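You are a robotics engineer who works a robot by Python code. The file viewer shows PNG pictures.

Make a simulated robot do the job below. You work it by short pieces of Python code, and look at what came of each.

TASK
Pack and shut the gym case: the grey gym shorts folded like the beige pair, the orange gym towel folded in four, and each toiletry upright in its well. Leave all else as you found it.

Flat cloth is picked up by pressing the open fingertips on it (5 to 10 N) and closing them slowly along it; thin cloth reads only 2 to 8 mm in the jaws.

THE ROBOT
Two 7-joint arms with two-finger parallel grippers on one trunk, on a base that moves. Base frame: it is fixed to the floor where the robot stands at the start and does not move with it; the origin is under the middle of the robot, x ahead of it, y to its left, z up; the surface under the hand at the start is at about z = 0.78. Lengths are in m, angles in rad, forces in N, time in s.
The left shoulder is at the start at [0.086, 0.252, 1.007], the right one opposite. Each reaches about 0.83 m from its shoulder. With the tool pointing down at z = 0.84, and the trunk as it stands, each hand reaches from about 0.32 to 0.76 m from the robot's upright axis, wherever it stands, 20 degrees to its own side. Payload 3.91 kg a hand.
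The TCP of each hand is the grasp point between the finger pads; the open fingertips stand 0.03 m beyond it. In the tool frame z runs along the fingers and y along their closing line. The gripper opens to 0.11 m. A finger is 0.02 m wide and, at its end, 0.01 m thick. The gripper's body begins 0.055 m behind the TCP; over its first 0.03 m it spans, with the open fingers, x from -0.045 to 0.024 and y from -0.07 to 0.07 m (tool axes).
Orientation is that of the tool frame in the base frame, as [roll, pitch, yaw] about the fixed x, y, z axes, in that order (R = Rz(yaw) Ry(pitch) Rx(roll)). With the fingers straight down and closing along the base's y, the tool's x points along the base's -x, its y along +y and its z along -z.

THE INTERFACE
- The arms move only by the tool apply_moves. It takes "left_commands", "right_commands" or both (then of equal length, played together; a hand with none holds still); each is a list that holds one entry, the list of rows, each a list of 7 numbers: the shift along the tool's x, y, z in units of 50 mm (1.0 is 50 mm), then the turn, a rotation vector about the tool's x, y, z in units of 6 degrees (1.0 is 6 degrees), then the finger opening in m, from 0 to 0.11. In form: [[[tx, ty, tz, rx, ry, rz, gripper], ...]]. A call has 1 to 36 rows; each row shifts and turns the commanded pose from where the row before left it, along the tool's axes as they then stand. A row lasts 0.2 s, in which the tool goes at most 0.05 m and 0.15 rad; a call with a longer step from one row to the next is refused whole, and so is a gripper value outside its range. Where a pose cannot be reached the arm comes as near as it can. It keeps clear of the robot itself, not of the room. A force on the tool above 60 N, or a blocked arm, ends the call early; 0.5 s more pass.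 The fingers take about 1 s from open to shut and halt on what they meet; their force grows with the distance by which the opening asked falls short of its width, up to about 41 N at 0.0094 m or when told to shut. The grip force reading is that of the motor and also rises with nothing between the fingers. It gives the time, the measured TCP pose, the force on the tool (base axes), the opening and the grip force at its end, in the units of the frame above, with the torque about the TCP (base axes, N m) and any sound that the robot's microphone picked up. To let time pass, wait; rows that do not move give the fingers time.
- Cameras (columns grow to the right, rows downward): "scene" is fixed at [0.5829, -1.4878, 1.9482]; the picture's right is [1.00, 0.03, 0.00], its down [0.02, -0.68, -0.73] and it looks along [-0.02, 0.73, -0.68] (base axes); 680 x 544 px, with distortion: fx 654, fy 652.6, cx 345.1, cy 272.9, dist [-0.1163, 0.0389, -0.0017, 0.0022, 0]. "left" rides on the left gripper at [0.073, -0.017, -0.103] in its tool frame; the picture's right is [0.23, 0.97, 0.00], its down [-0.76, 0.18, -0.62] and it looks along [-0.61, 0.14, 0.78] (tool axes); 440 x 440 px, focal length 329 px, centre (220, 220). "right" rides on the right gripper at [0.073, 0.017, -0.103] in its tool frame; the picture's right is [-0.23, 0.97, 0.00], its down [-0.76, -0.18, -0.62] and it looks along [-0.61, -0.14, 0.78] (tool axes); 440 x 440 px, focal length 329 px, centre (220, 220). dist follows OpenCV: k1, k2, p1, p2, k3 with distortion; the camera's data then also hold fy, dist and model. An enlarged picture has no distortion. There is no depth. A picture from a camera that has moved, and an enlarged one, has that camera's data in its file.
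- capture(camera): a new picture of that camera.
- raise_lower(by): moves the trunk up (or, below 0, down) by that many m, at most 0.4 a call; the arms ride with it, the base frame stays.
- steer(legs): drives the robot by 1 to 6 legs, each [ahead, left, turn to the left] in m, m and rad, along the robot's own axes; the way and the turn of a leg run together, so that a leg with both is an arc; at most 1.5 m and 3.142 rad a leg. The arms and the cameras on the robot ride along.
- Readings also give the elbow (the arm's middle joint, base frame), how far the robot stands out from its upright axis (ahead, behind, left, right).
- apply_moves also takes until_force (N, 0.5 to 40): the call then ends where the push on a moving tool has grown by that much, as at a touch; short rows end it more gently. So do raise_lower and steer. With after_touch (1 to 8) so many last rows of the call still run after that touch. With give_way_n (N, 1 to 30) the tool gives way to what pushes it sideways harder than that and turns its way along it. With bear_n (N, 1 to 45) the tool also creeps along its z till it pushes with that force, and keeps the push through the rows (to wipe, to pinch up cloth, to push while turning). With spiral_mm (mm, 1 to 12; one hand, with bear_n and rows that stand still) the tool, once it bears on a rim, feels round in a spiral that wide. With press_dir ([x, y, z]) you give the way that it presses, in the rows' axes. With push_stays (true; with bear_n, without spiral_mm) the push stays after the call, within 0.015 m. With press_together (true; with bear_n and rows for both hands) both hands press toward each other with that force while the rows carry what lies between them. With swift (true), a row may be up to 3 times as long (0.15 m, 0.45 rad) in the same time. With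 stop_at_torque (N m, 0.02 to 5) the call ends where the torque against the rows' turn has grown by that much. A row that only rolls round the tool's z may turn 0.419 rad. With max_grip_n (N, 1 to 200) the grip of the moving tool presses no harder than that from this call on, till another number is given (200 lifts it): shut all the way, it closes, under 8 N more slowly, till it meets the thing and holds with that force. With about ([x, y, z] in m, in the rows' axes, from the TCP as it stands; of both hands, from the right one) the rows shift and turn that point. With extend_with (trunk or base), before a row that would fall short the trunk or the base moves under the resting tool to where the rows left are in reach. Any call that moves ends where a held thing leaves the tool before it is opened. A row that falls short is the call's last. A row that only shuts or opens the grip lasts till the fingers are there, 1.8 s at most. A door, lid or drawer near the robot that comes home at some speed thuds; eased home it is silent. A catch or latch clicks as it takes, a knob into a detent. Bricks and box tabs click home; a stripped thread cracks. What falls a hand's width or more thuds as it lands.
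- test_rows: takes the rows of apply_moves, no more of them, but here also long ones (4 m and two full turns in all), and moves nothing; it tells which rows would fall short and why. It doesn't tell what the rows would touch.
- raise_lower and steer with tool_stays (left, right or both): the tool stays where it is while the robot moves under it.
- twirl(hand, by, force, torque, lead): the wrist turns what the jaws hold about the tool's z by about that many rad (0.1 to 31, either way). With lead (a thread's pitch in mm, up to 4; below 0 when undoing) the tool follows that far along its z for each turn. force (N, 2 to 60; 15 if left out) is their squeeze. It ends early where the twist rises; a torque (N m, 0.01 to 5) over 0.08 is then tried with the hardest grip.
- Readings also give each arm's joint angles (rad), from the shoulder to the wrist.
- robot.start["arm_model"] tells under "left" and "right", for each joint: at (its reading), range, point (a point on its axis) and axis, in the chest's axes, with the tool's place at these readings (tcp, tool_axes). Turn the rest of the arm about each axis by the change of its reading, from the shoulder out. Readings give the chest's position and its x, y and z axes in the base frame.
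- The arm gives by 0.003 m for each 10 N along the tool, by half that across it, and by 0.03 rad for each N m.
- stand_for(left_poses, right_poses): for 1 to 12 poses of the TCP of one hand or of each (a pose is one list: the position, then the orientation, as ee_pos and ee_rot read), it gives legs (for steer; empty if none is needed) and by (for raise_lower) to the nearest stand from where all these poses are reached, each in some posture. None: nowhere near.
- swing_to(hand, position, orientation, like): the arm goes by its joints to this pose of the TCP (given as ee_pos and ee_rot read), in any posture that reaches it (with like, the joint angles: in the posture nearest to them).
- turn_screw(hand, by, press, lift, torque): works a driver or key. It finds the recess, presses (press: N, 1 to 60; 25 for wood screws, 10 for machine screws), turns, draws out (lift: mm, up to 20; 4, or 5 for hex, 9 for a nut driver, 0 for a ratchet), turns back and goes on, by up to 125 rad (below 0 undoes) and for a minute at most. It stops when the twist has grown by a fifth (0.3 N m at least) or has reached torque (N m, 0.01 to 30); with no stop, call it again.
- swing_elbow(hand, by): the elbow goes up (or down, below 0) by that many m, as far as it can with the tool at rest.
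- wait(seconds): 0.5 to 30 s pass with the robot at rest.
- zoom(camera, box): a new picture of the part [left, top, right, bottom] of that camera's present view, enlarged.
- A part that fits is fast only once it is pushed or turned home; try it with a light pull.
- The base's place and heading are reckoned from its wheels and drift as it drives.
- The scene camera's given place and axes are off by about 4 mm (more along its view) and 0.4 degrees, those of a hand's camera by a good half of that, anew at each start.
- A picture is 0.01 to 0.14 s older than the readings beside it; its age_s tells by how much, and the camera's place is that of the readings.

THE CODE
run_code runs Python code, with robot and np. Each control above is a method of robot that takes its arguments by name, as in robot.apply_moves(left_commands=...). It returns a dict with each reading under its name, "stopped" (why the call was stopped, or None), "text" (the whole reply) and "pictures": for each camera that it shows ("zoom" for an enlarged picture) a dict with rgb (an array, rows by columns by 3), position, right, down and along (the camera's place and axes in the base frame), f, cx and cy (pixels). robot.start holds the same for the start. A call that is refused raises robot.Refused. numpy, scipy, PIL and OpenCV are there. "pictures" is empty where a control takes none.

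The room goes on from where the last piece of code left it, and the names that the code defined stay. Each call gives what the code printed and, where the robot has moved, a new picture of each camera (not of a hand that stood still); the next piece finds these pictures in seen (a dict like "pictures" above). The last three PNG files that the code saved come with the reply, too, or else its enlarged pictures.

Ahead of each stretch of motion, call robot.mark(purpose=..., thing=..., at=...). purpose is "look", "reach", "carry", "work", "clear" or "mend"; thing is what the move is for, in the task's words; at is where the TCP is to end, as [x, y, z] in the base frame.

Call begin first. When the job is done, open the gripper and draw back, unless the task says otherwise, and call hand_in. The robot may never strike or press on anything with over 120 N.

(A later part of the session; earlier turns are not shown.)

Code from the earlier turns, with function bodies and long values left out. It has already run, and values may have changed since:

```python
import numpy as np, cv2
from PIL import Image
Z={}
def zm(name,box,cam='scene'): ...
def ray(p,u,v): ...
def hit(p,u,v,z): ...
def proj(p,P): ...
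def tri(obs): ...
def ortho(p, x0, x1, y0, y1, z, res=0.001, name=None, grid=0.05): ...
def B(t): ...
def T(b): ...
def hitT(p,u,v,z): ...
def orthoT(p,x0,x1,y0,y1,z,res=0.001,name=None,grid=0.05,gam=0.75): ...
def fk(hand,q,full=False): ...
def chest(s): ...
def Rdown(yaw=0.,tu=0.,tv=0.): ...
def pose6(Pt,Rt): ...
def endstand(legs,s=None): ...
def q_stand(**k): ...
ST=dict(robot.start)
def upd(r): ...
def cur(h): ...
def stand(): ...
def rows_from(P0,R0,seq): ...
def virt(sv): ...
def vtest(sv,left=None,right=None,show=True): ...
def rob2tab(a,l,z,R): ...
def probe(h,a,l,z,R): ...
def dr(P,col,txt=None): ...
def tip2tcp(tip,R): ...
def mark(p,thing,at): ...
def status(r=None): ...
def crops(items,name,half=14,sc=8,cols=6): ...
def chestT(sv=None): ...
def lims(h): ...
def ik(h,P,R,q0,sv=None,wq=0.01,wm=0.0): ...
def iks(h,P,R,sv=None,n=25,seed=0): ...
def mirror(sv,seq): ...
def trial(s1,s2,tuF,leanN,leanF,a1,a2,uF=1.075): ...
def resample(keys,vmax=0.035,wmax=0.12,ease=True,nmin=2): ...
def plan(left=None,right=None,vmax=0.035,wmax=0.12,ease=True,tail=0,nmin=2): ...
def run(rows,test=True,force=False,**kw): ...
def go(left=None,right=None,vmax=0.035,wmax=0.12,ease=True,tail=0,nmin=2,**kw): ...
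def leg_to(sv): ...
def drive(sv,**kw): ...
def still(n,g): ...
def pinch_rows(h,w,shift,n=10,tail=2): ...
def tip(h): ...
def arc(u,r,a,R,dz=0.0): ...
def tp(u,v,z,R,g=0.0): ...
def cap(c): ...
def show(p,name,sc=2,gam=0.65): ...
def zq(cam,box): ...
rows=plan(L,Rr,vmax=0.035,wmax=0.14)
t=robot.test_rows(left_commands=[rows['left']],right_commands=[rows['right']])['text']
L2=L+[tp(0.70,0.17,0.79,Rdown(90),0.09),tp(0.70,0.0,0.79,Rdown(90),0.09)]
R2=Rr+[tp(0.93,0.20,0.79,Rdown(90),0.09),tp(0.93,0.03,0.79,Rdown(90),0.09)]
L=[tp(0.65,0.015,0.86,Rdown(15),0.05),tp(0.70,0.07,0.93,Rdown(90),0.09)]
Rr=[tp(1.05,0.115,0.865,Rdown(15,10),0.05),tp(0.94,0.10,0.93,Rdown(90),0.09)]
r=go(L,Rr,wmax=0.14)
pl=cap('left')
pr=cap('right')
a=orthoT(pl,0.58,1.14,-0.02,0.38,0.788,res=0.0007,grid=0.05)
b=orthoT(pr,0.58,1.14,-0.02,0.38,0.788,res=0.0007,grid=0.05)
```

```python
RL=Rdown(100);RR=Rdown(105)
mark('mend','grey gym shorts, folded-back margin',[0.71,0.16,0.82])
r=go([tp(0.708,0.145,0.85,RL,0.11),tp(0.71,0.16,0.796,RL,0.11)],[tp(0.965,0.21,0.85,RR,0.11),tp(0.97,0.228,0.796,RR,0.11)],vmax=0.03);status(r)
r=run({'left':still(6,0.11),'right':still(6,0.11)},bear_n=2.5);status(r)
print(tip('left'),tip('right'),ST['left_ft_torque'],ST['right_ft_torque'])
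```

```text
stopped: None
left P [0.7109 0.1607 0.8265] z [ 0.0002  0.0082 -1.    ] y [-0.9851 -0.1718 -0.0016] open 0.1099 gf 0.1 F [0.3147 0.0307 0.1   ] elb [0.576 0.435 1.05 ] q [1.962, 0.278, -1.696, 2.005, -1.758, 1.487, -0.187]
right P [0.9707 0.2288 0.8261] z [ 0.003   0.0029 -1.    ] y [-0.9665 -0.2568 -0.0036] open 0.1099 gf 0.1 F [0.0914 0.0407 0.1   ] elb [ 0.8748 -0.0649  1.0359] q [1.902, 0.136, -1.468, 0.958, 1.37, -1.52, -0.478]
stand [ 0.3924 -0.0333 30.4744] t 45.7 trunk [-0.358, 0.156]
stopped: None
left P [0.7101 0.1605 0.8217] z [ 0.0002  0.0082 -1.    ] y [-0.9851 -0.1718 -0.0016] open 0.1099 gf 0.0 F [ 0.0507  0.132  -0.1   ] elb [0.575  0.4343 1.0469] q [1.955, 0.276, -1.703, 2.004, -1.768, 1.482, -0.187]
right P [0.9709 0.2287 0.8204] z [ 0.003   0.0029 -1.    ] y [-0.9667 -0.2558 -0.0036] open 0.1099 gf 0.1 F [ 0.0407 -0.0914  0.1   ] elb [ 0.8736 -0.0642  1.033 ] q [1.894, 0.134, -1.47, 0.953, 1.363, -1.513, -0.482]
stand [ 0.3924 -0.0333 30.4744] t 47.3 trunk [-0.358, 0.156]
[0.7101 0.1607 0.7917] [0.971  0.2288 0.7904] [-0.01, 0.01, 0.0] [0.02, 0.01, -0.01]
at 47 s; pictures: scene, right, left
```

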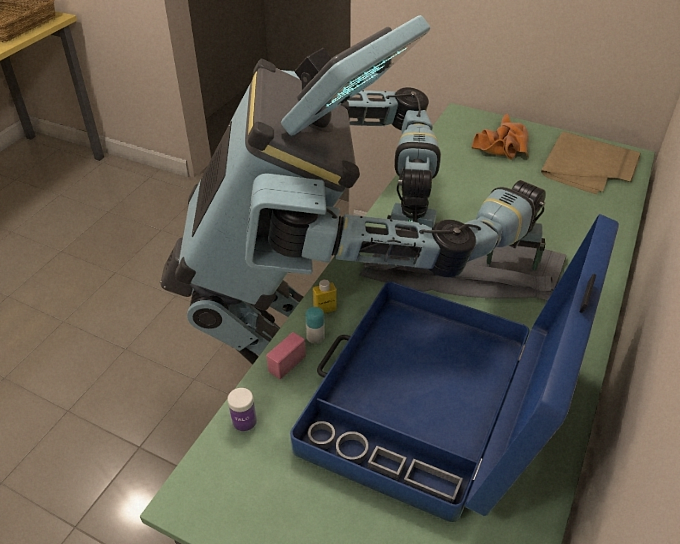

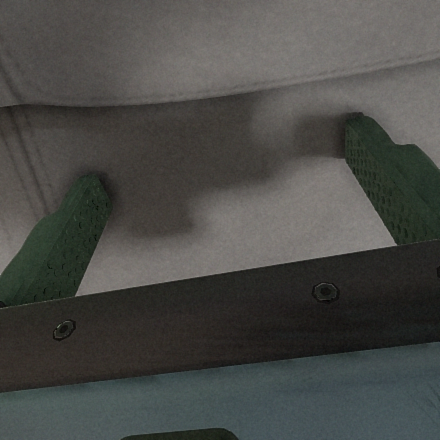

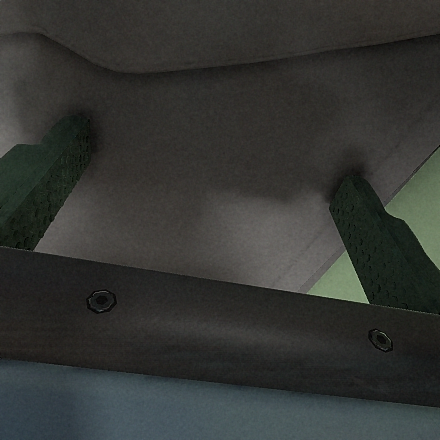

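```python
r=run({'left':still(7,0.11),'right':still(7,0.11)},bear_n=3);status(r)
print(tip('left'),tip('right'),ST['left_ft_torque'],ST['right_ft_torque'])
```

```text
stopped: None
left P [0.71   0.1603 0.8164] z [ 0.0002  0.0082 -1.    ] y [-0.9851 -0.1718 -0.0016] open 0.1099 gf 0.1 F [0.162  0.6195 2.5   ] elb [0.575  0.4344 1.0441] q [1.946, 0.276, -1.712, 2.0, -1.782, 1.475, -0.187]
right P [0.9704 0.2286 0.8151] z [ 0.0049  0.0034 -1.    ] y [-0.9667 -0.2558 -0.0056] open 0.1099 gf 0.0 F [0.9442 0.092  2.8   ] elb [ 0.8738 -0.0643  1.0311] q [1.885, 0.133, -1.471, 0.949, 1.358, -1.504, -0.482]
stand [ 0.3924 -0.0333 30.4744] t 49.1 trunk [-0.358, 0.156]
[0.71   0.1606 0.7864] [0.9706 0.2287 0.7851] [-0.04, 0.0, 0.0] [0.03, 0.05, 0.0]
at 49 s; pictures: scene, right, left
```

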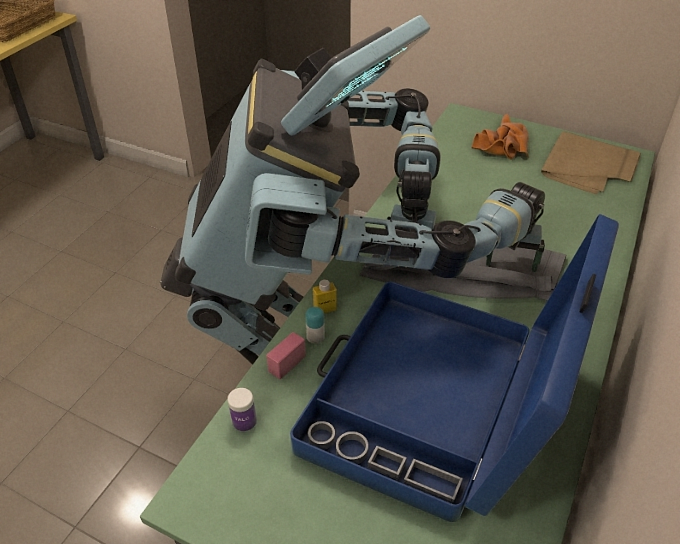

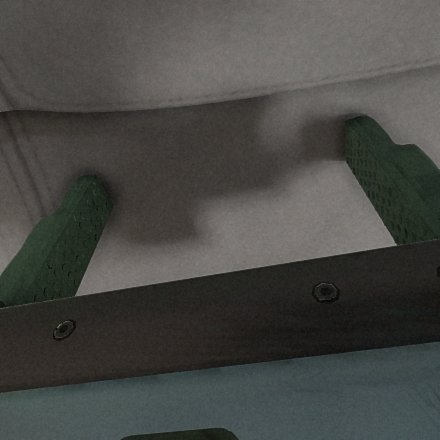

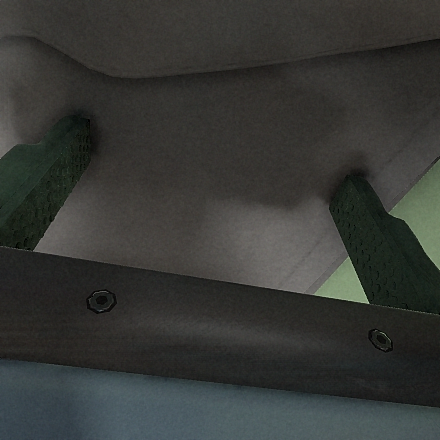

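```python
Pl,Rl=cur('left');Pr,Rr_=cur('right')
mark('mend','grey gym shorts, rake the margin out',Pl+[0,-0.14,0.002])
L=[(Pl+[0,0,0.0024],Rl,0.11),(Pl+[0,-0.08,0.0024],Rl,0.11)];Rr=[(Pr+[0,0,0.0024],Rr_,0.11),(Pr+[0,-0.08,0.0024],Rr_,0.11)]
rows=plan([L[1]],[Rr[1]],vmax=0.012)
for h in rows:
    for x in rows[h]: x[2]-=0
rows={h:rows_from(*cur(h),[s[0]]+[(s[0][0]+(s[1][0]-s[0][0])*k/8,s[0][1],0.11) for k in range(1,9)]) for h,s in(('left',L),('right',Rr))}
r=run(rows,until_force=3);status(r)
```

```text
stopped: None
left P [0.7101 0.0807 0.8185] z [-0.0008  0.007  -1.    ] y [-0.9851 -0.1718 -0.0004] open 0.1099 gf 0.1 F [0.1014 0.2641 0.1   ] elb [0.6162 0.372  1.035 ] q [1.92, 0.052, -1.698, 1.925, -1.784, 1.513, -0.042]
right P [0.97   0.1486 0.8158] z [ 0.001   0.0023 -1.    ] y [-0.9667 -0.2558 -0.0016] open 0.1099 gf 0.1 F [0.3854 0.6095 0.3   ] elb [ 0.9033 -0.1528  1.023 ] q [1.847, 0.414, -1.449, 1.339, 1.344, -1.536, -0.38]
stand [ 0.3924 -0.0333 30.4744] t 53.0 trunk [-0.358, 0.156]
at 53 s; pictures: scene, right, left
```

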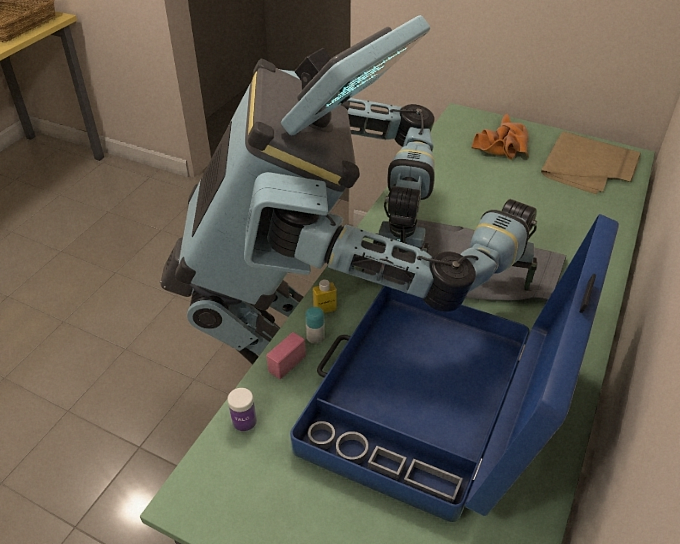

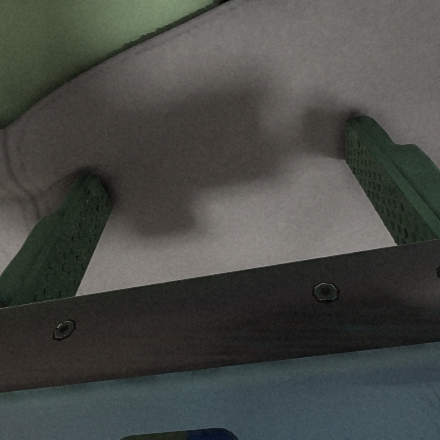

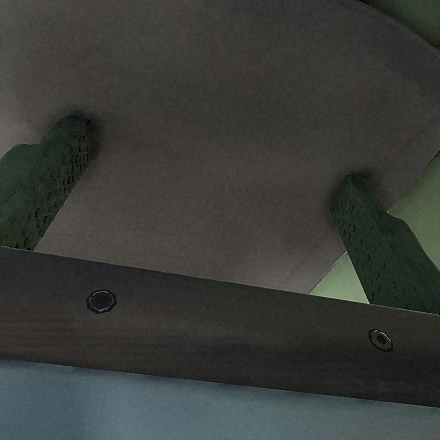

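```python
s3=(0.35,0.185,0)
f=virt(s3)
PL,RL=f([0.832,0.29,0.95],Rdown(90)); PR,RR=f([0.832,0.062,0.95],Rdown(90))
Pl,Rl=cur('left');Pr,Rr_=cur('right')
mark('reach','grey gym shorts, cross-fold line',[0.832,0.29,0.95])
r=go([(Pl+[0,0.005,0.05],Rl,0.10),(PL,RL,0.06)],[(Pr+[0,0,0.05],Rr_,0.10),(PR,RR,0.06)],vmax=0.04)
r=drive(s3);status(r)
pl=cap('left');pr=cap('right');ps=zq('scene',[340,170,610,330])
a=orthoT(pl,0.58,1.14,-0.02,0.40,0.788,res=0.001,grid=0.05);b=orthoT(pr,0.58,1.14,-0.02,0.40,0.788,res=0.001,grid=0.05);c=orthoT(ps,0.58,1.14,-0.02,0.40,0.788,res=0.001,grid=0.05)
Image.fromarray(np.hstack([a,b,c])).save('o.png');show(ps,'a',1.5)
```

```text
steer None [0.3537 0.179  0.5087]
stopped: None
left P [0.8342 0.2936 0.9495] z [ 0.0016 -0.003  -1.    ] y [-1.     -0.0057 -0.0016] open 0.0599 gf 0.0 F [ 0.132  -0.0507 -0.4   ] elb [0.7237 0.5797 1.1021] q [2.112, 0.536, -1.45, 1.838, -1.525, 1.686, -0.265]
right P [0.8357 0.0645 0.9503] z [-0.0036  0.003  -1.    ] y [-1.     -0.0067  0.0036] open 0.0599 gf 0.0 F [0.3147 0.0307 0.1   ] elb [ 0.7259 -0.2187  1.081 ] q [2.033, 0.553, -1.349, 1.85, 1.573, -1.763, -0.281]
stand [0.3537 0.179  0.5087] t 59.0 trunk [-0.358, 0.156]
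at 59 s; pictures: scene, right, left, o.png, a.png
```

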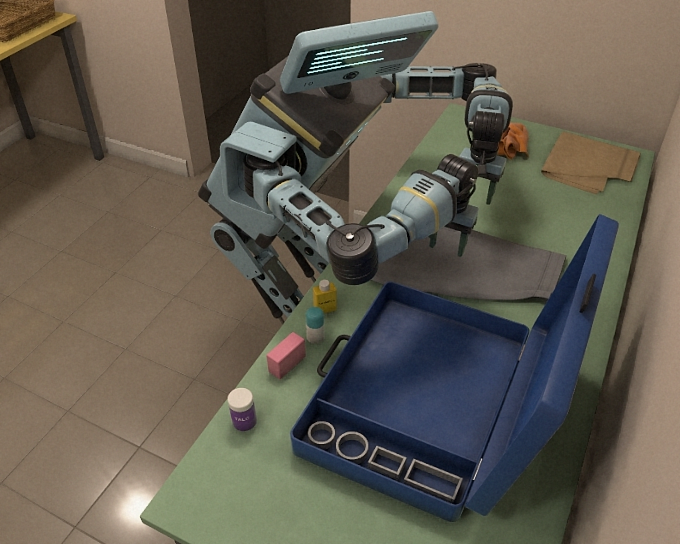

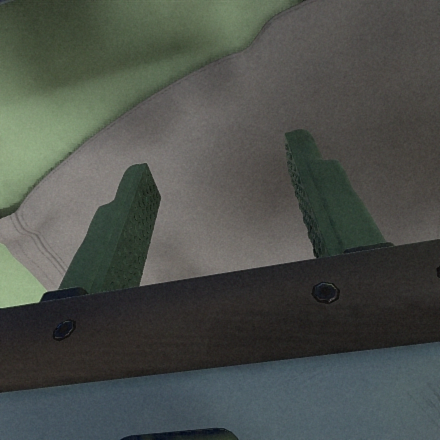

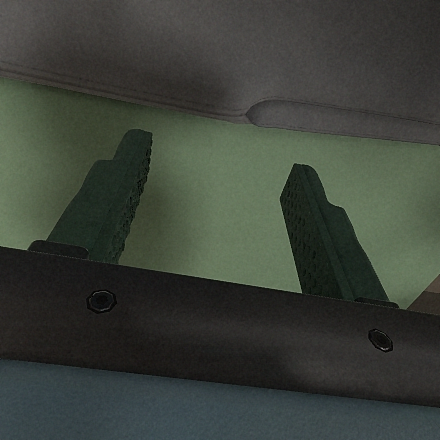

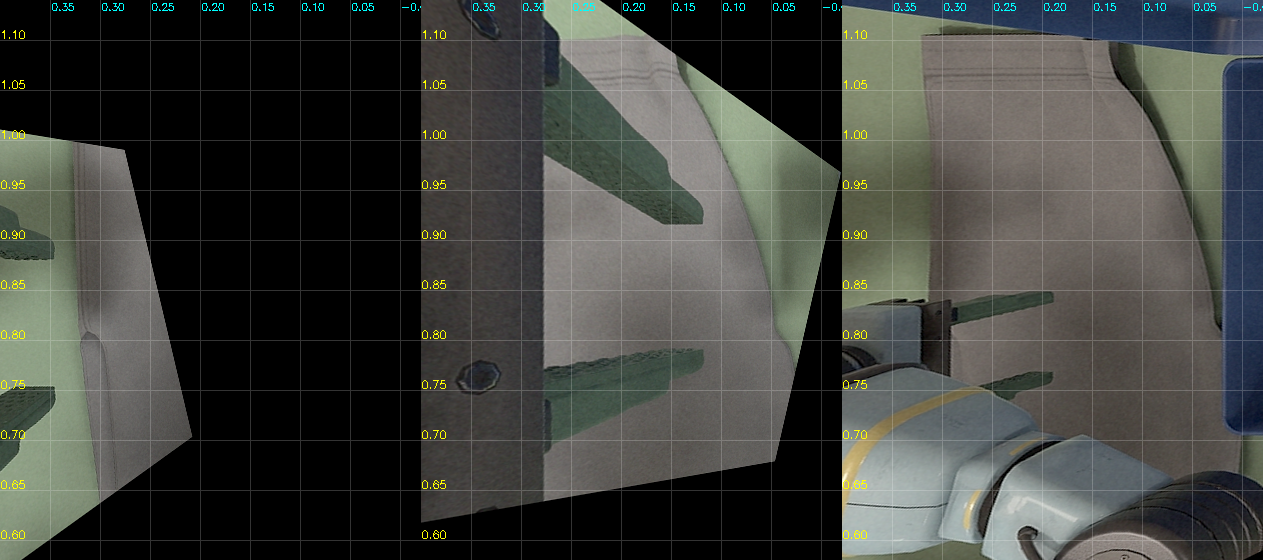

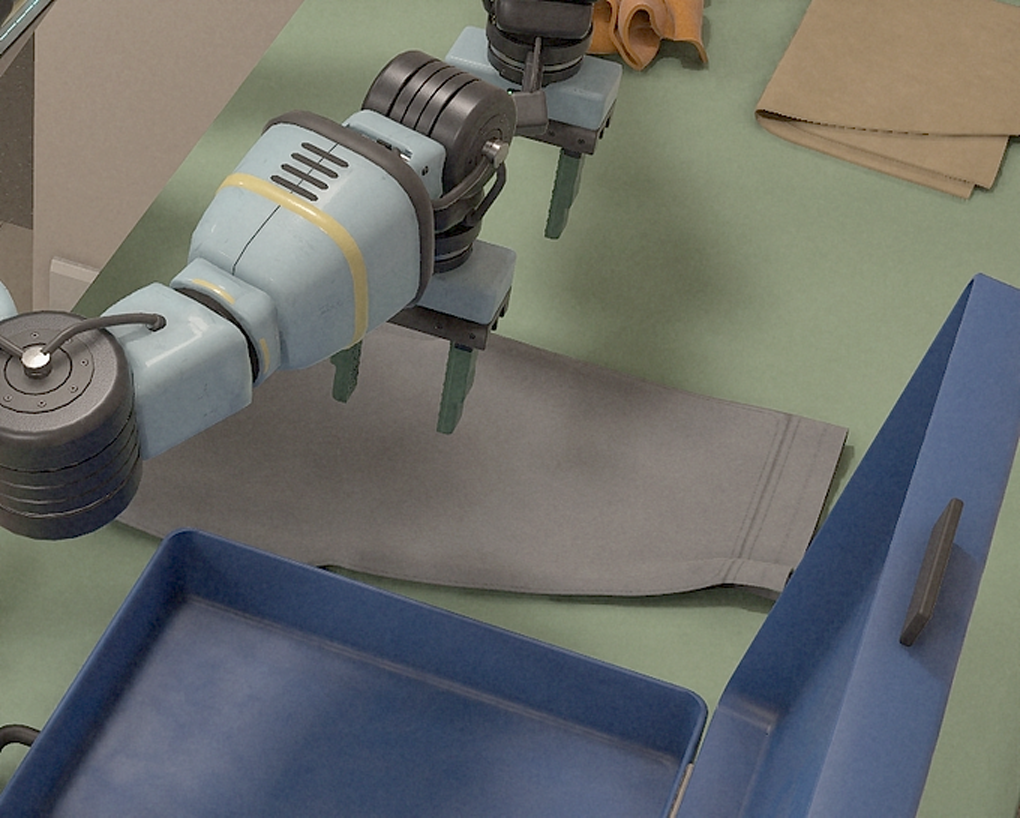

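```python
S5=dict(left=pl,right=pr,scene=ps)
zc=Z['z_case']
ims=[]
for z in [0.84,0.85]:
    a=orthoT(zc,0.66,1.16,-0.6,0.02,z,res=0.001,grid=0.05);b=orthoT(Z['r1'],0.66,1.16,-0.6,0.02,z,res=0.001,grid=0.05)
    ims.append(np.hstack([a[:500,:620],b[:500,:620]]))
Image.fromarray(np.vstack(ims)).save('o.png')
a=orthoT(zc,0.66,1.16,-0.6,0.02,0.785,res=0.001,grid=0.05);b=orthoT(Z['r1'],0.66,1.16,-0.6,0.02,0.785,res=0.001,grid=0.05)
Image.fromarray(np.hstack([a[:500,:620],b[:500,:620]])).save('o2.png')
```

```text
at 59 s; pictures: o.png, o2.png
```

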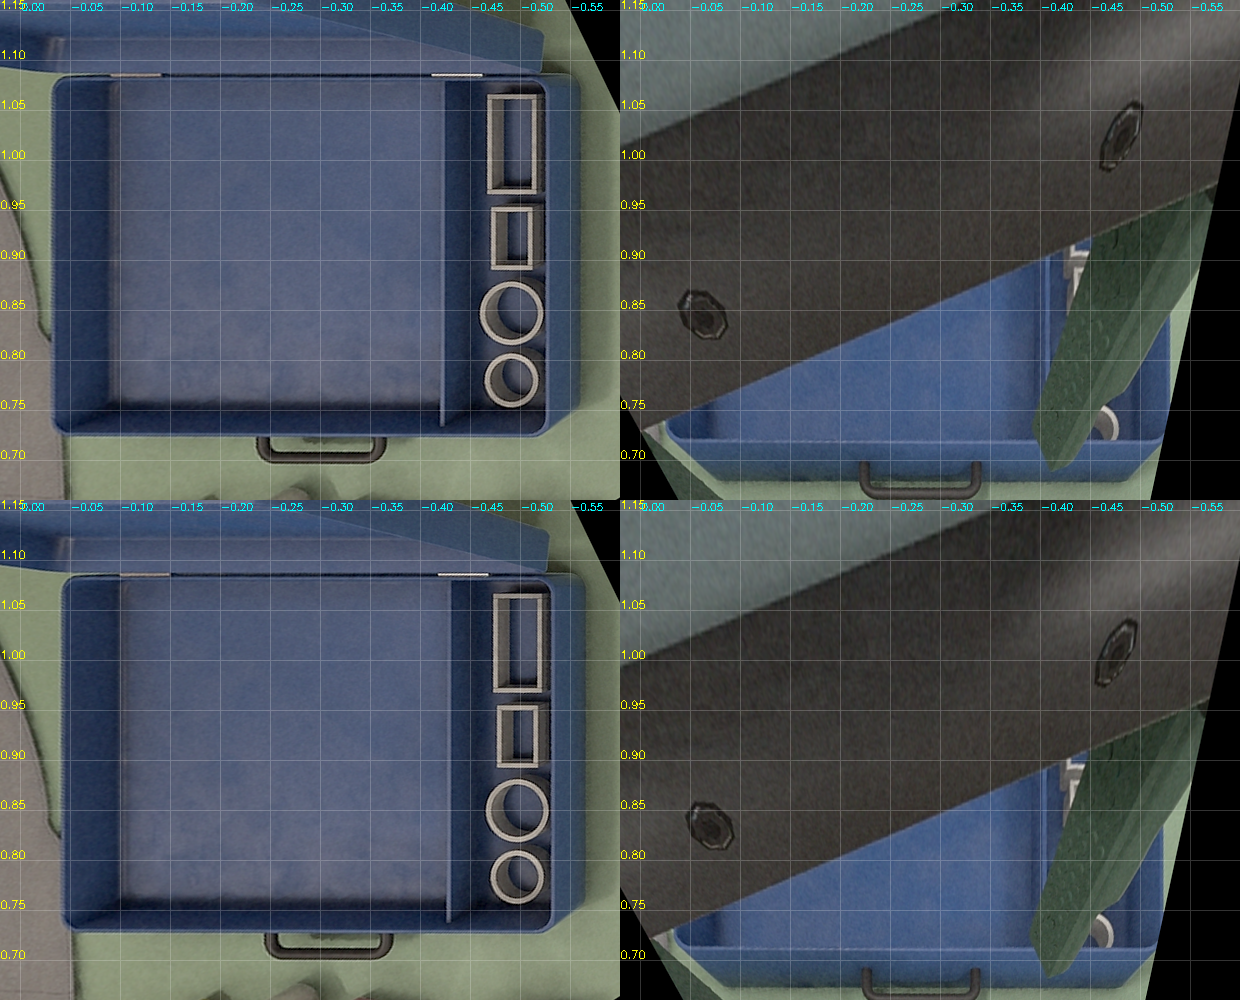

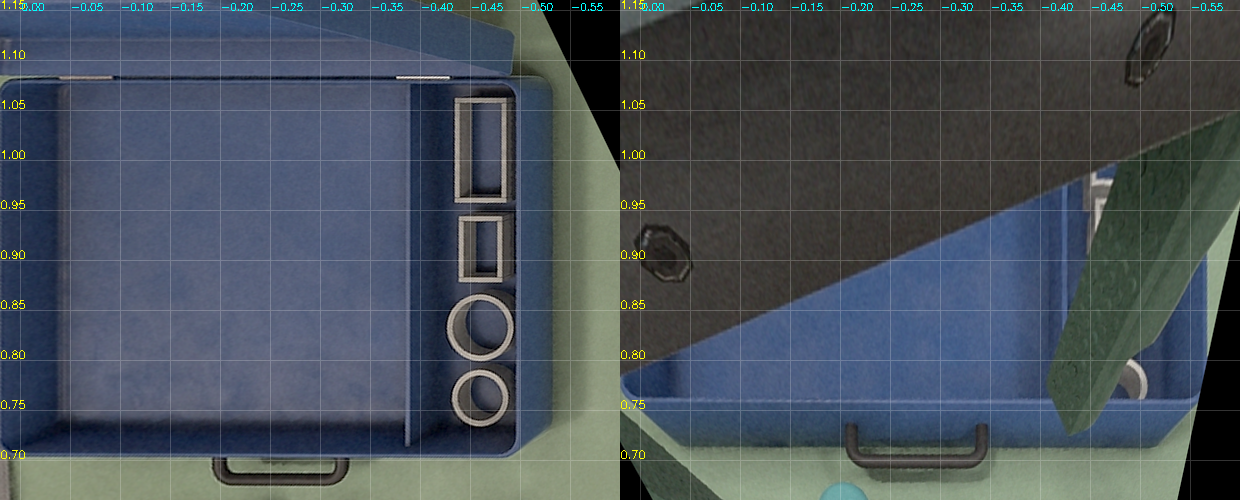

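```python
R90=Rdown(90)
mark('reach','grey gym shorts, cross-fold line',[0.833,0.292,0.815])
r=go([tp(0.833,0.292,0.793,R90,0.06)],[tp(0.833,0.074,0.793,R90,0.06)],vmax=0.03)
r=run({'left':still(5,0.06),'right':still(5,0.06)},bear_n=8);status(r)
def pinch_rows(h,w,shift=(0,0,0),n=8,tail=3,last=0.014):
    P,R=cur(h); seq=[(P+np.asarray(shift)*(i+1)/n,R,w+(last-w)*(i+1)/n) for i in range(n)]
    return rows_from(P,R,seq+[(seq[-1][0],R,0.0)]*tail)
if min(ST['left_contact_force'][2],ST['right_contact_force'][2])>5:
    mark('work','grey gym shorts, pinch at the cross fold',[0.833,0.292,0.815])
    r=run({'left':pinch_rows('left',0.06),'right':pinch_rows('right',0.06)},bear_n=8);status(r)
```

```text
stopped: None
left P [0.8333 0.2917 0.8153] z [ 0.0056 -0.003  -1.    ] y [-1.      0.0033 -0.0056] open 0.0599 gf 0.0 F [-0.6201  1.1469  8.2   ] elb [0.7181 0.5782 1.031 ] q [1.892, 0.529, -1.581, 1.812, -1.773, 1.497, -0.29]
right P [0.8331 0.074  0.8137] z [-0.0016 -0.002  -1.    ] y [-1.      0.0013  0.0016] open 0.0599 gf 0.0 F [ 0.2034 -0.4568  7.5   ] elb [ 0.7184 -0.212   1.0131] q [1.82, 0.534, -1.496, 1.815, 1.325, -1.566, -0.29]
stand [0.3537 0.1792 0.5087] t 61.9 trunk [-0.358, 0.156]
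stopped: None
left P [0.8319 0.2908 0.8156] z [ 0.0046 -0.005  -1.    ] y [-1.      0.0003 -0.0046] open 0.0089 gf 14.4 F [-1.1263 -1.1582  7.8   ] elb [0.7181 0.5782 1.031 ] q [1.892, 0.529, -1.58, 1.815, -1.773, 1.499, -0.284]
right P [0.8329 0.0748 0.8143] z [-0.0006  0.005  -1.    ] y [-1.      0.0003  0.0006] open 0.0081 gf 17.0 F [-0.7722  0.7509  8.1   ] elb [ 0.7174 -0.2127  1.0122] q [1.819, 0.534, -1.491, 1.815, 1.325, -1.562, -0.291]
stand [0.3537 0.1792 0.5087] t 70.7 trunk [-0.358, 0.156]
at 71 s; pictures: scene, right, left
```

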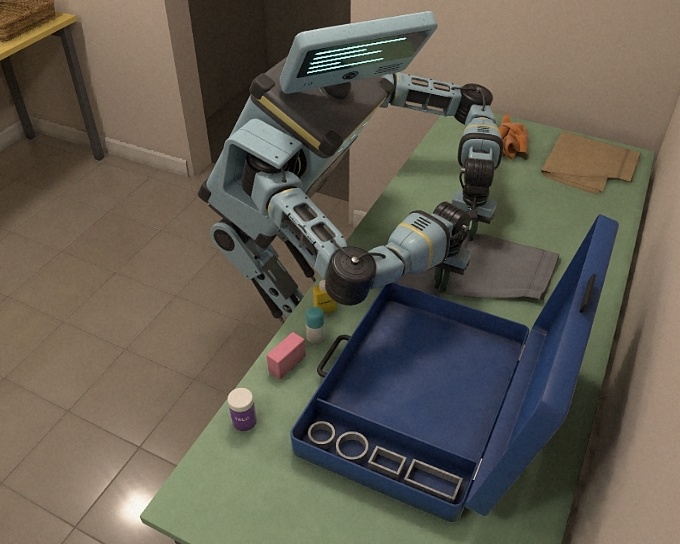

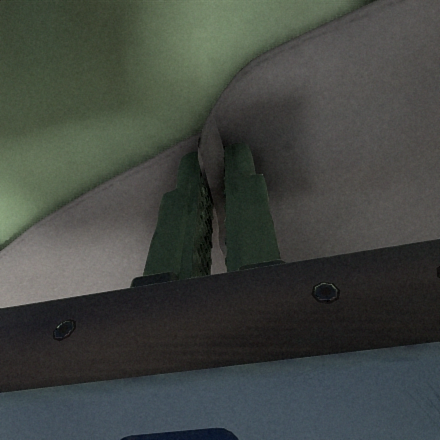

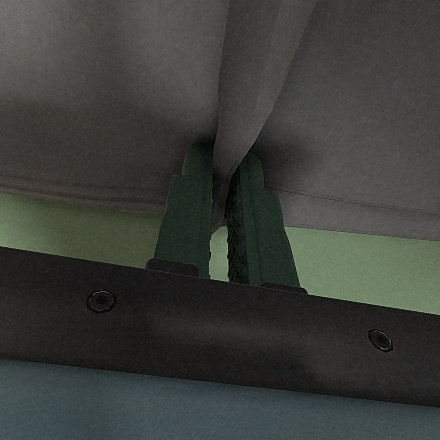

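```python
mark('carry','grey gym shorts',[0.86,0.292,1.135])
r=go([tp(0.833,0.293,0.92,R90)],[tp(0.833,0.073,0.92,R90)],vmax=0.025);status(r)
show(zq('scene',[380,170,600,320]),'a',1.5)
```

```text
stopped: None
left P [0.8346 0.2932 0.9454] z [-0.0016  0.003  -1.    ] y [-1.      0.0003  0.0016] open 0.0085 gf 12.5 F [ 0.3774 -2.5686 -1.    ] elb [0.7248 0.5775 1.0939] q [2.082, 0.529, -1.428, 1.834, -1.548, 1.709, -0.271]
right P [0.8328 0.0732 0.9464] z [-0.0036  0.     -1.    ] y [-1.      0.0003  0.0036] open 0.0078 gf 15.6 F [ 0.2114  2.7213 -1.    ] elb [ 0.7286 -0.2108  1.077 ] q [2.018, 0.531, -1.346, 1.85, 1.559, -1.768, -0.253]
stand [0.3537 0.1792 0.5087] t 72.6 trunk [-0.358, 0.156]
at 73 s; pictures: scene, right, left, a.png
```

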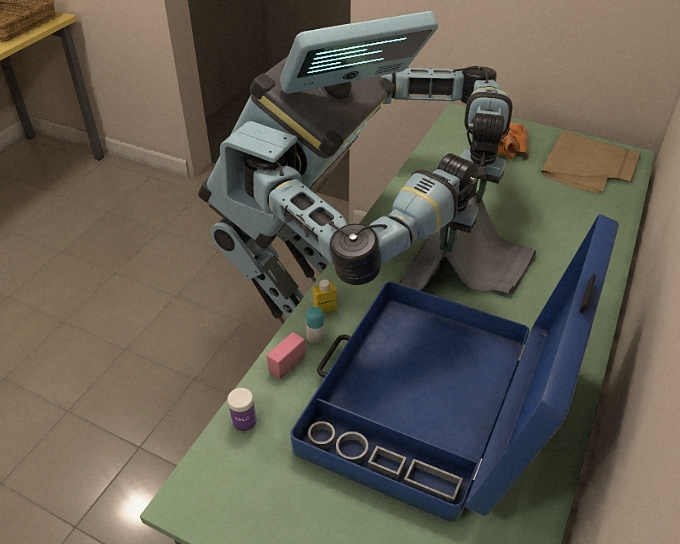

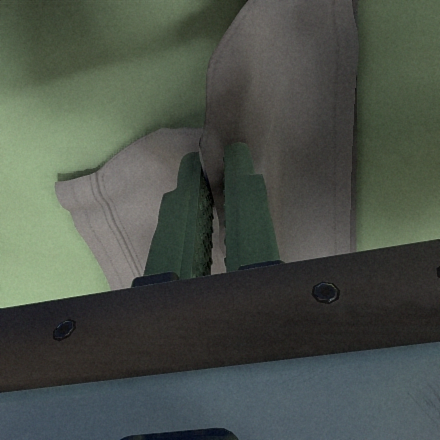

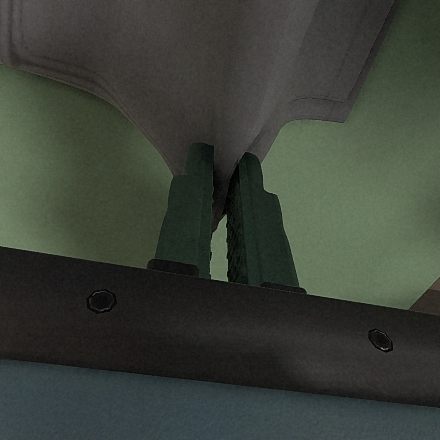

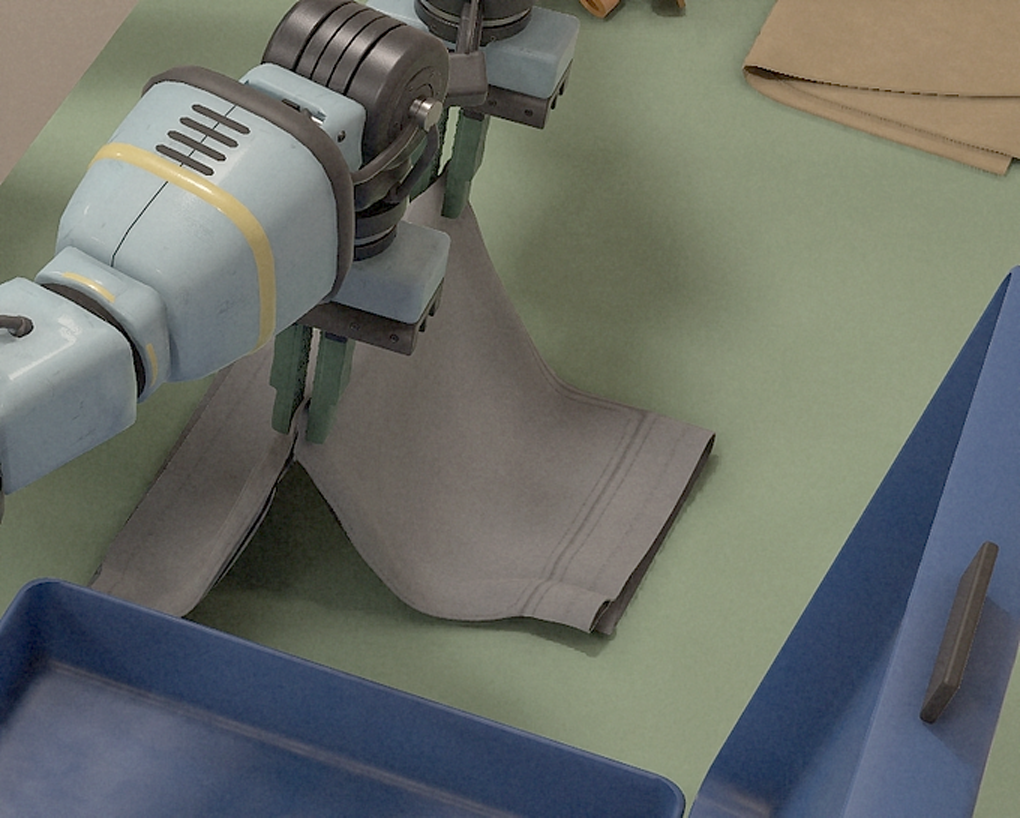

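```python
Rc=Rdown(90,25)
L=[tp(0.85,0.292,1.02,Rdown(90,10)),tp(0.95,0.291,1.115,Rc)];Rr=[tp(0.85,0.074,1.02,Rdown(90,10)),tp(0.95,0.075,1.115,Rc)]
vtest(None,L+[tp(1.03,0.291,1.04,Rc),tp(0.77,0.291,0.81,Rdown(90,10))],Rr+[tp(1.03,0.075,1.04,Rc),tp(0.77,0.075,0.81,Rdown(90,10))])
r=go(L,Rr,vmax=0.025);status(r)
show(zq('scene',[400,110,640,320]),'a',1.5)
```

```text
None every row is in reach
stopped: None
left P [0.9384 0.2904 1.1415] z [ 0.4174  0.0013 -0.9087] y [-0.9087  0.002  -0.4174] open 0.0081 gf 10.8 F [-0.7208 -0.102  -1.5   ] elb [0.7182 0.5432 1.2061] q [2.445, 0.415, -1.393, 1.503, -1.658, 1.707, -0.504]
right P [0.9365 0.0761 1.1425] z [ 0.4237 -0.0055 -0.9058] y [-0.9058 -0.     -0.4238] open 0.0078 gf 15.3 F [-0.4368  0.2434 -1.    ] elb [ 0.7241 -0.178   1.201 ] q [2.426, 0.422, -1.36, 1.524, 1.457, -1.738, -0.483]
stand [0.3537 0.1792 0.5087] t 75.6 trunk [-0.358, 0.156]
at 77 s; pictures: scene, right, left, a.png
```

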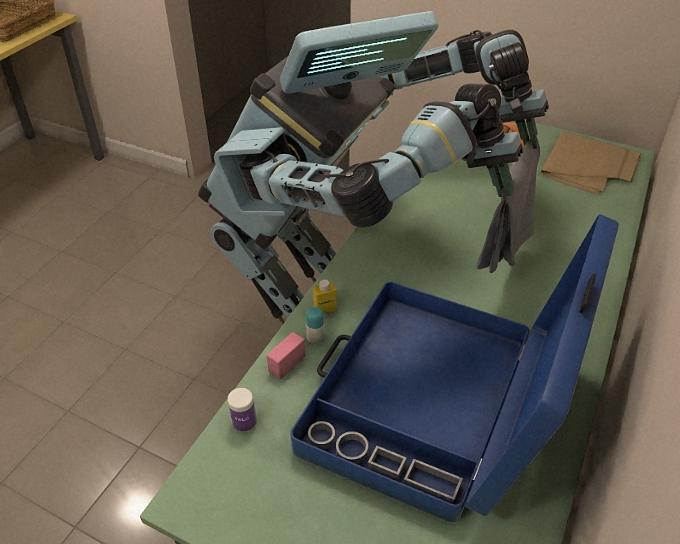

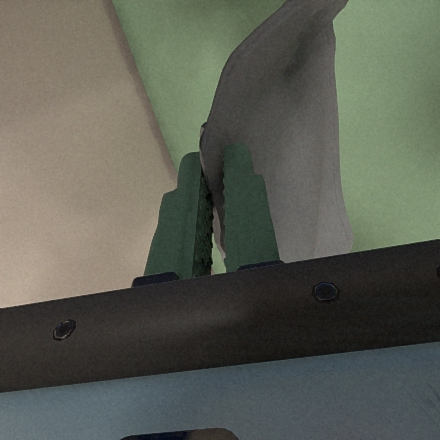

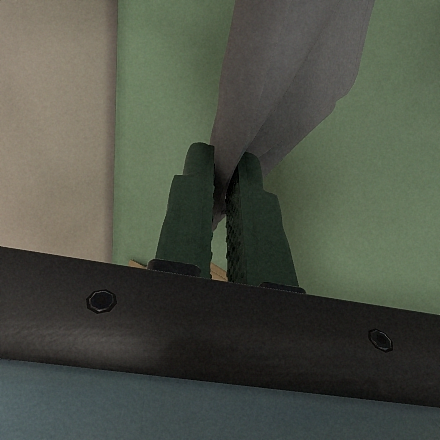

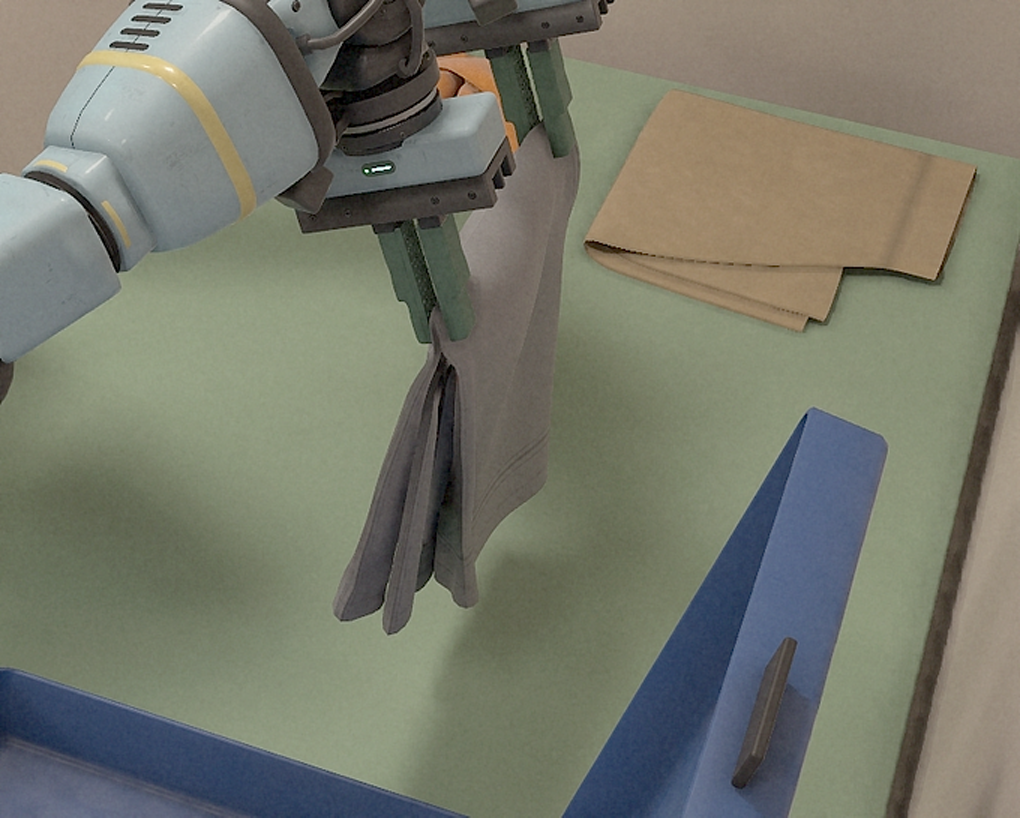

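```python
s=stand()
mark('carry','grey gym shorts',[1.02,-0.088,1.06])
r=drive((s[0]+0.005,s[1]-0.378,0));status(r)
vL=tip('left')[1];vR=tip('right')[1];print(vL,vR)
show(zq('scene',[370,170,610,420]),'a',1.5)
```

```text
steer None [ 0.3535 -0.2002 -0.1215]
stopped: None
left P [ 0.9393 -0.0896  1.1412] z [ 0.4174 -0.0035 -0.9087] y [-0.9087  0.0076 -0.4174] open 0.0081 gf 10.9 F [-0.4061 -0.0713 -2.    ] elb [0.7209 0.1656 1.206 ] q [2.443, 0.417, -1.391, 1.504, -1.658, 1.707, -0.503]
right P [ 0.9362 -0.3045  1.1419] z [ 0.4255 -0.0098 -0.9049] y [-0.9049  0.0068 -0.4256] open 0.0078 gf 14.8 F [ 0.0607  0.3554 -0.8   ] elb [ 0.7218 -0.5565  1.201 ] q [2.426, 0.424, -1.36, 1.527, 1.457, -1.737, -0.482]
stand [ 0.3535 -0.2002 -0.1215] t 82.1 trunk [-0.358, 0.156]
-0.08968248063774535 -0.3048339665039215
at 83 s; pictures: scene, right, left, a.png
```

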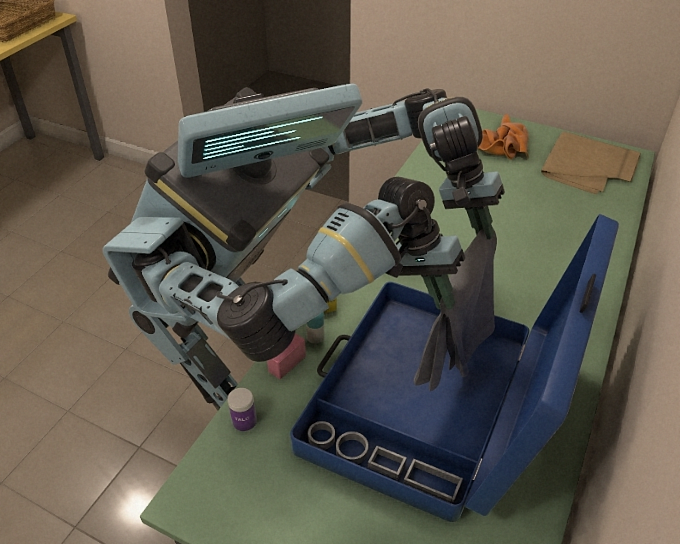

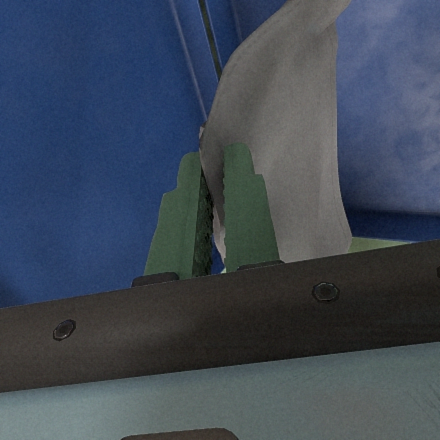

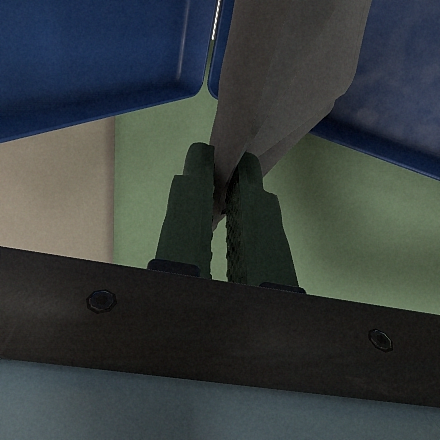

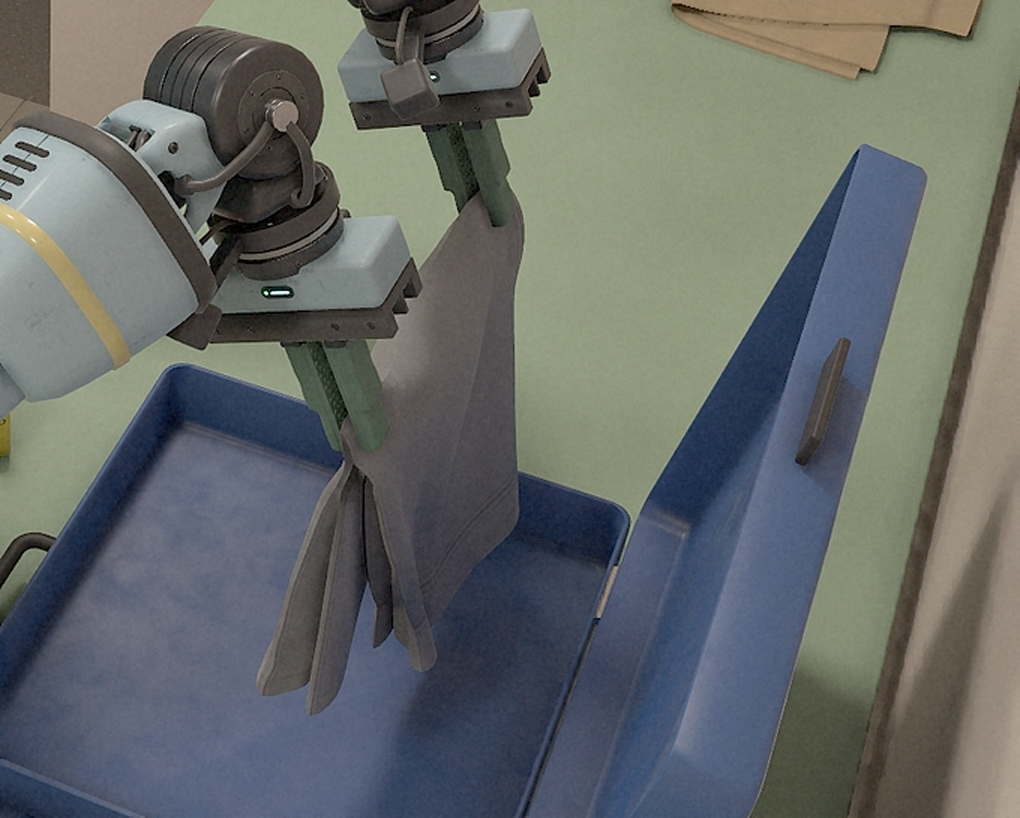

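```python
pl=cap('left');ps=zq('scene',[370,170,610,420])
orthoT(pl,0.7,1.2,-0.2,0.1,0.846,res=0.0007,name='o')
def hitV(p,x,y,v):
    o,d=ray(p,x,y);o=T(o);d=T(d);return o+d*(v-o[1])/d[1]
for n,(x,y,v) in dict(tipR=(358,450,-0.325),waistR1=(425,668,-0.265),waistR2=(380,645,-0.25),waistL=(517,530,-0.07),hem1=(262,693,-0.38),hem2=(312,713,-0.39)).items(): print(n,hitV(ps,x/1.5,y/1.5,v))
print(tip('right'))
```

```text
tipR [ 0.9491 -0.325   1.1145]
waistR1 [ 0.9991 -0.265   0.8795]
waistR2 [ 0.9651 -0.25    0.8674]
waistL [ 1.0122 -0.07    0.8208]
hem1 [ 0.9269 -0.38    0.9484]
hem2 [ 0.9608 -0.39    0.9607]
[ 0.949  -0.3048  1.1148]
at 83 s; pictures: o.png
```

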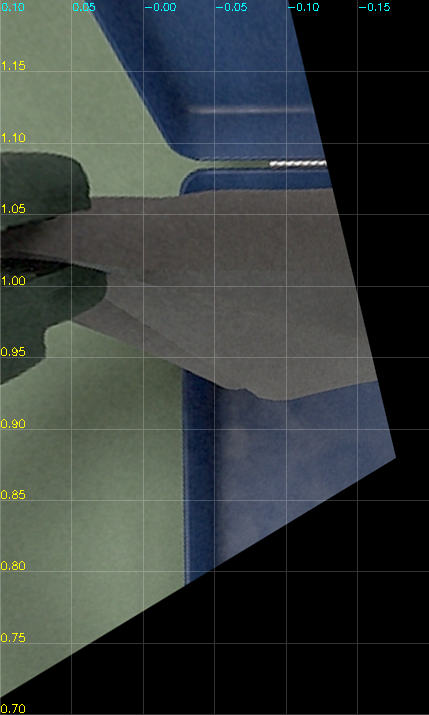

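```python
vL=-0.092;vR=-0.308
def both(pts,g=0.0): return [tp(u,vL,z,Rdown(90,t),g) for u,z,t in pts],[tp(u,vR,z,Rdown(90,t),g) for u,z,t in pts]
mark('carry','grey gym shorts',[0.78,vL,0.84])
r=go(*both([(1.0,1.085,25),(1.02,1.04,25),(1.003,1.01,25),(0.978,0.975,25)]),vmax=0.02);status(r)
show(zq('scene',[400,220,600,420]),'a',1.5)
```

```text
stopped: None
left P [ 0.9653 -0.092   1.0027] z [ 0.4238  0.0008 -0.9058] y [-0.9058  0.003  -0.4238] open 0.0081 gf 11.6 F [-0.2127 -0.7515 -0.9   ] elb [0.7353 0.1754 1.134 ] q [2.231, 0.45, -1.503, 1.599, -1.85, 1.513, -0.426]
right P [ 0.9657 -0.3073  1.0021] z [ 0.421  -0.0006 -0.907 ] y [-0.907 -0.001 -0.421] open 0.0078 gf 15.1 F [-0.3054  1.1776 -0.3   ] elb [ 0.7328 -0.5712  1.1278] q [2.208, 0.473, -1.473, 1.609, 1.278, -1.529, -0.443]
stand [ 0.3535 -0.2003 -0.1215] t 85.6 trunk [-0.358, 0.156]
at 86 s; pictures: scene, right, left, a.png
```

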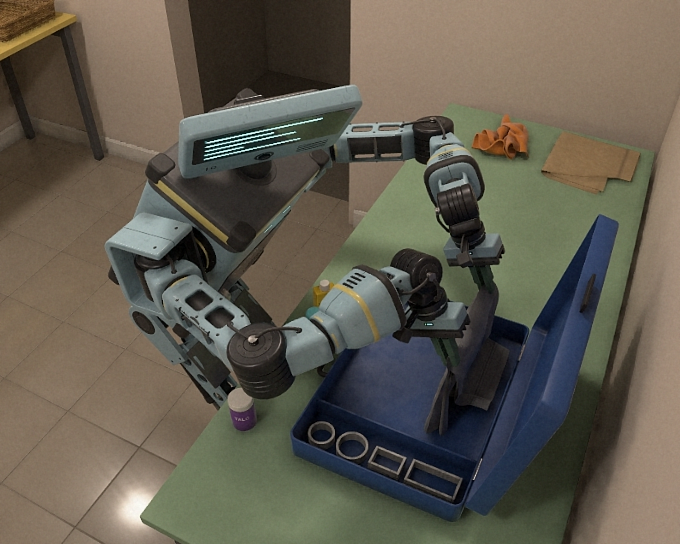

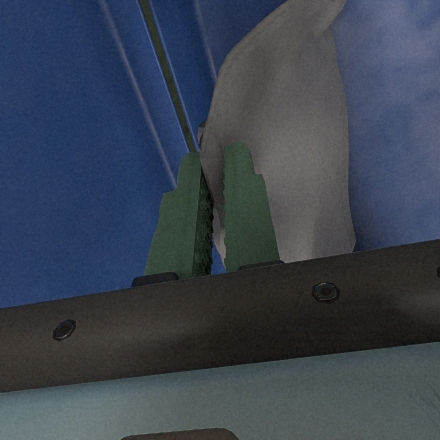

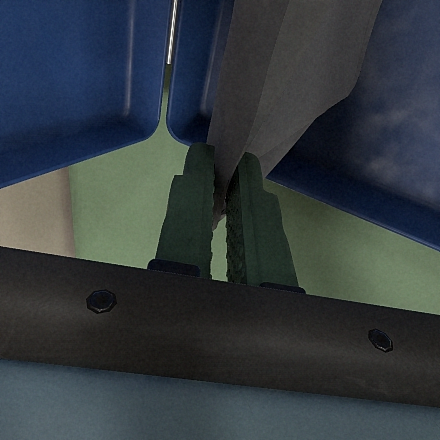

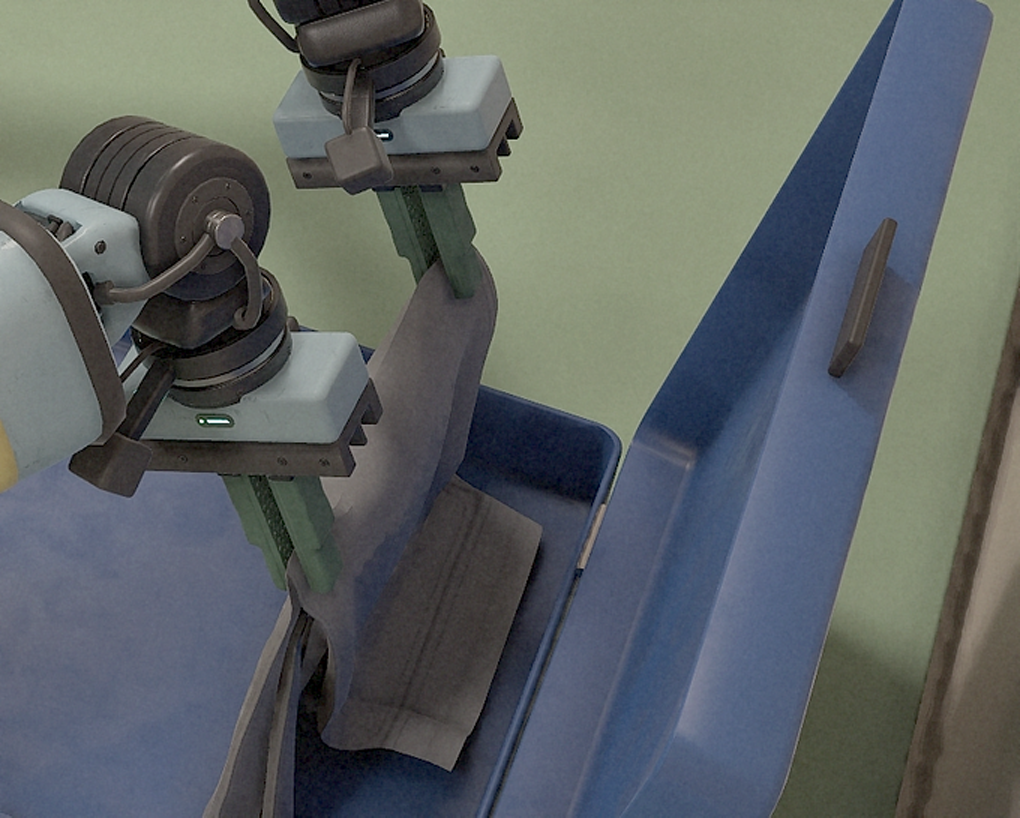

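```python
ps=zq('scene',[405,330,525,450]);show(ps,'a',1.6,0.55)
orthoT(ps,0.85,1.12,-0.45,-0.05,0.786,res=0.0005,name='o');
```

```text
at 86 s; pictures: a.png, o.png
```

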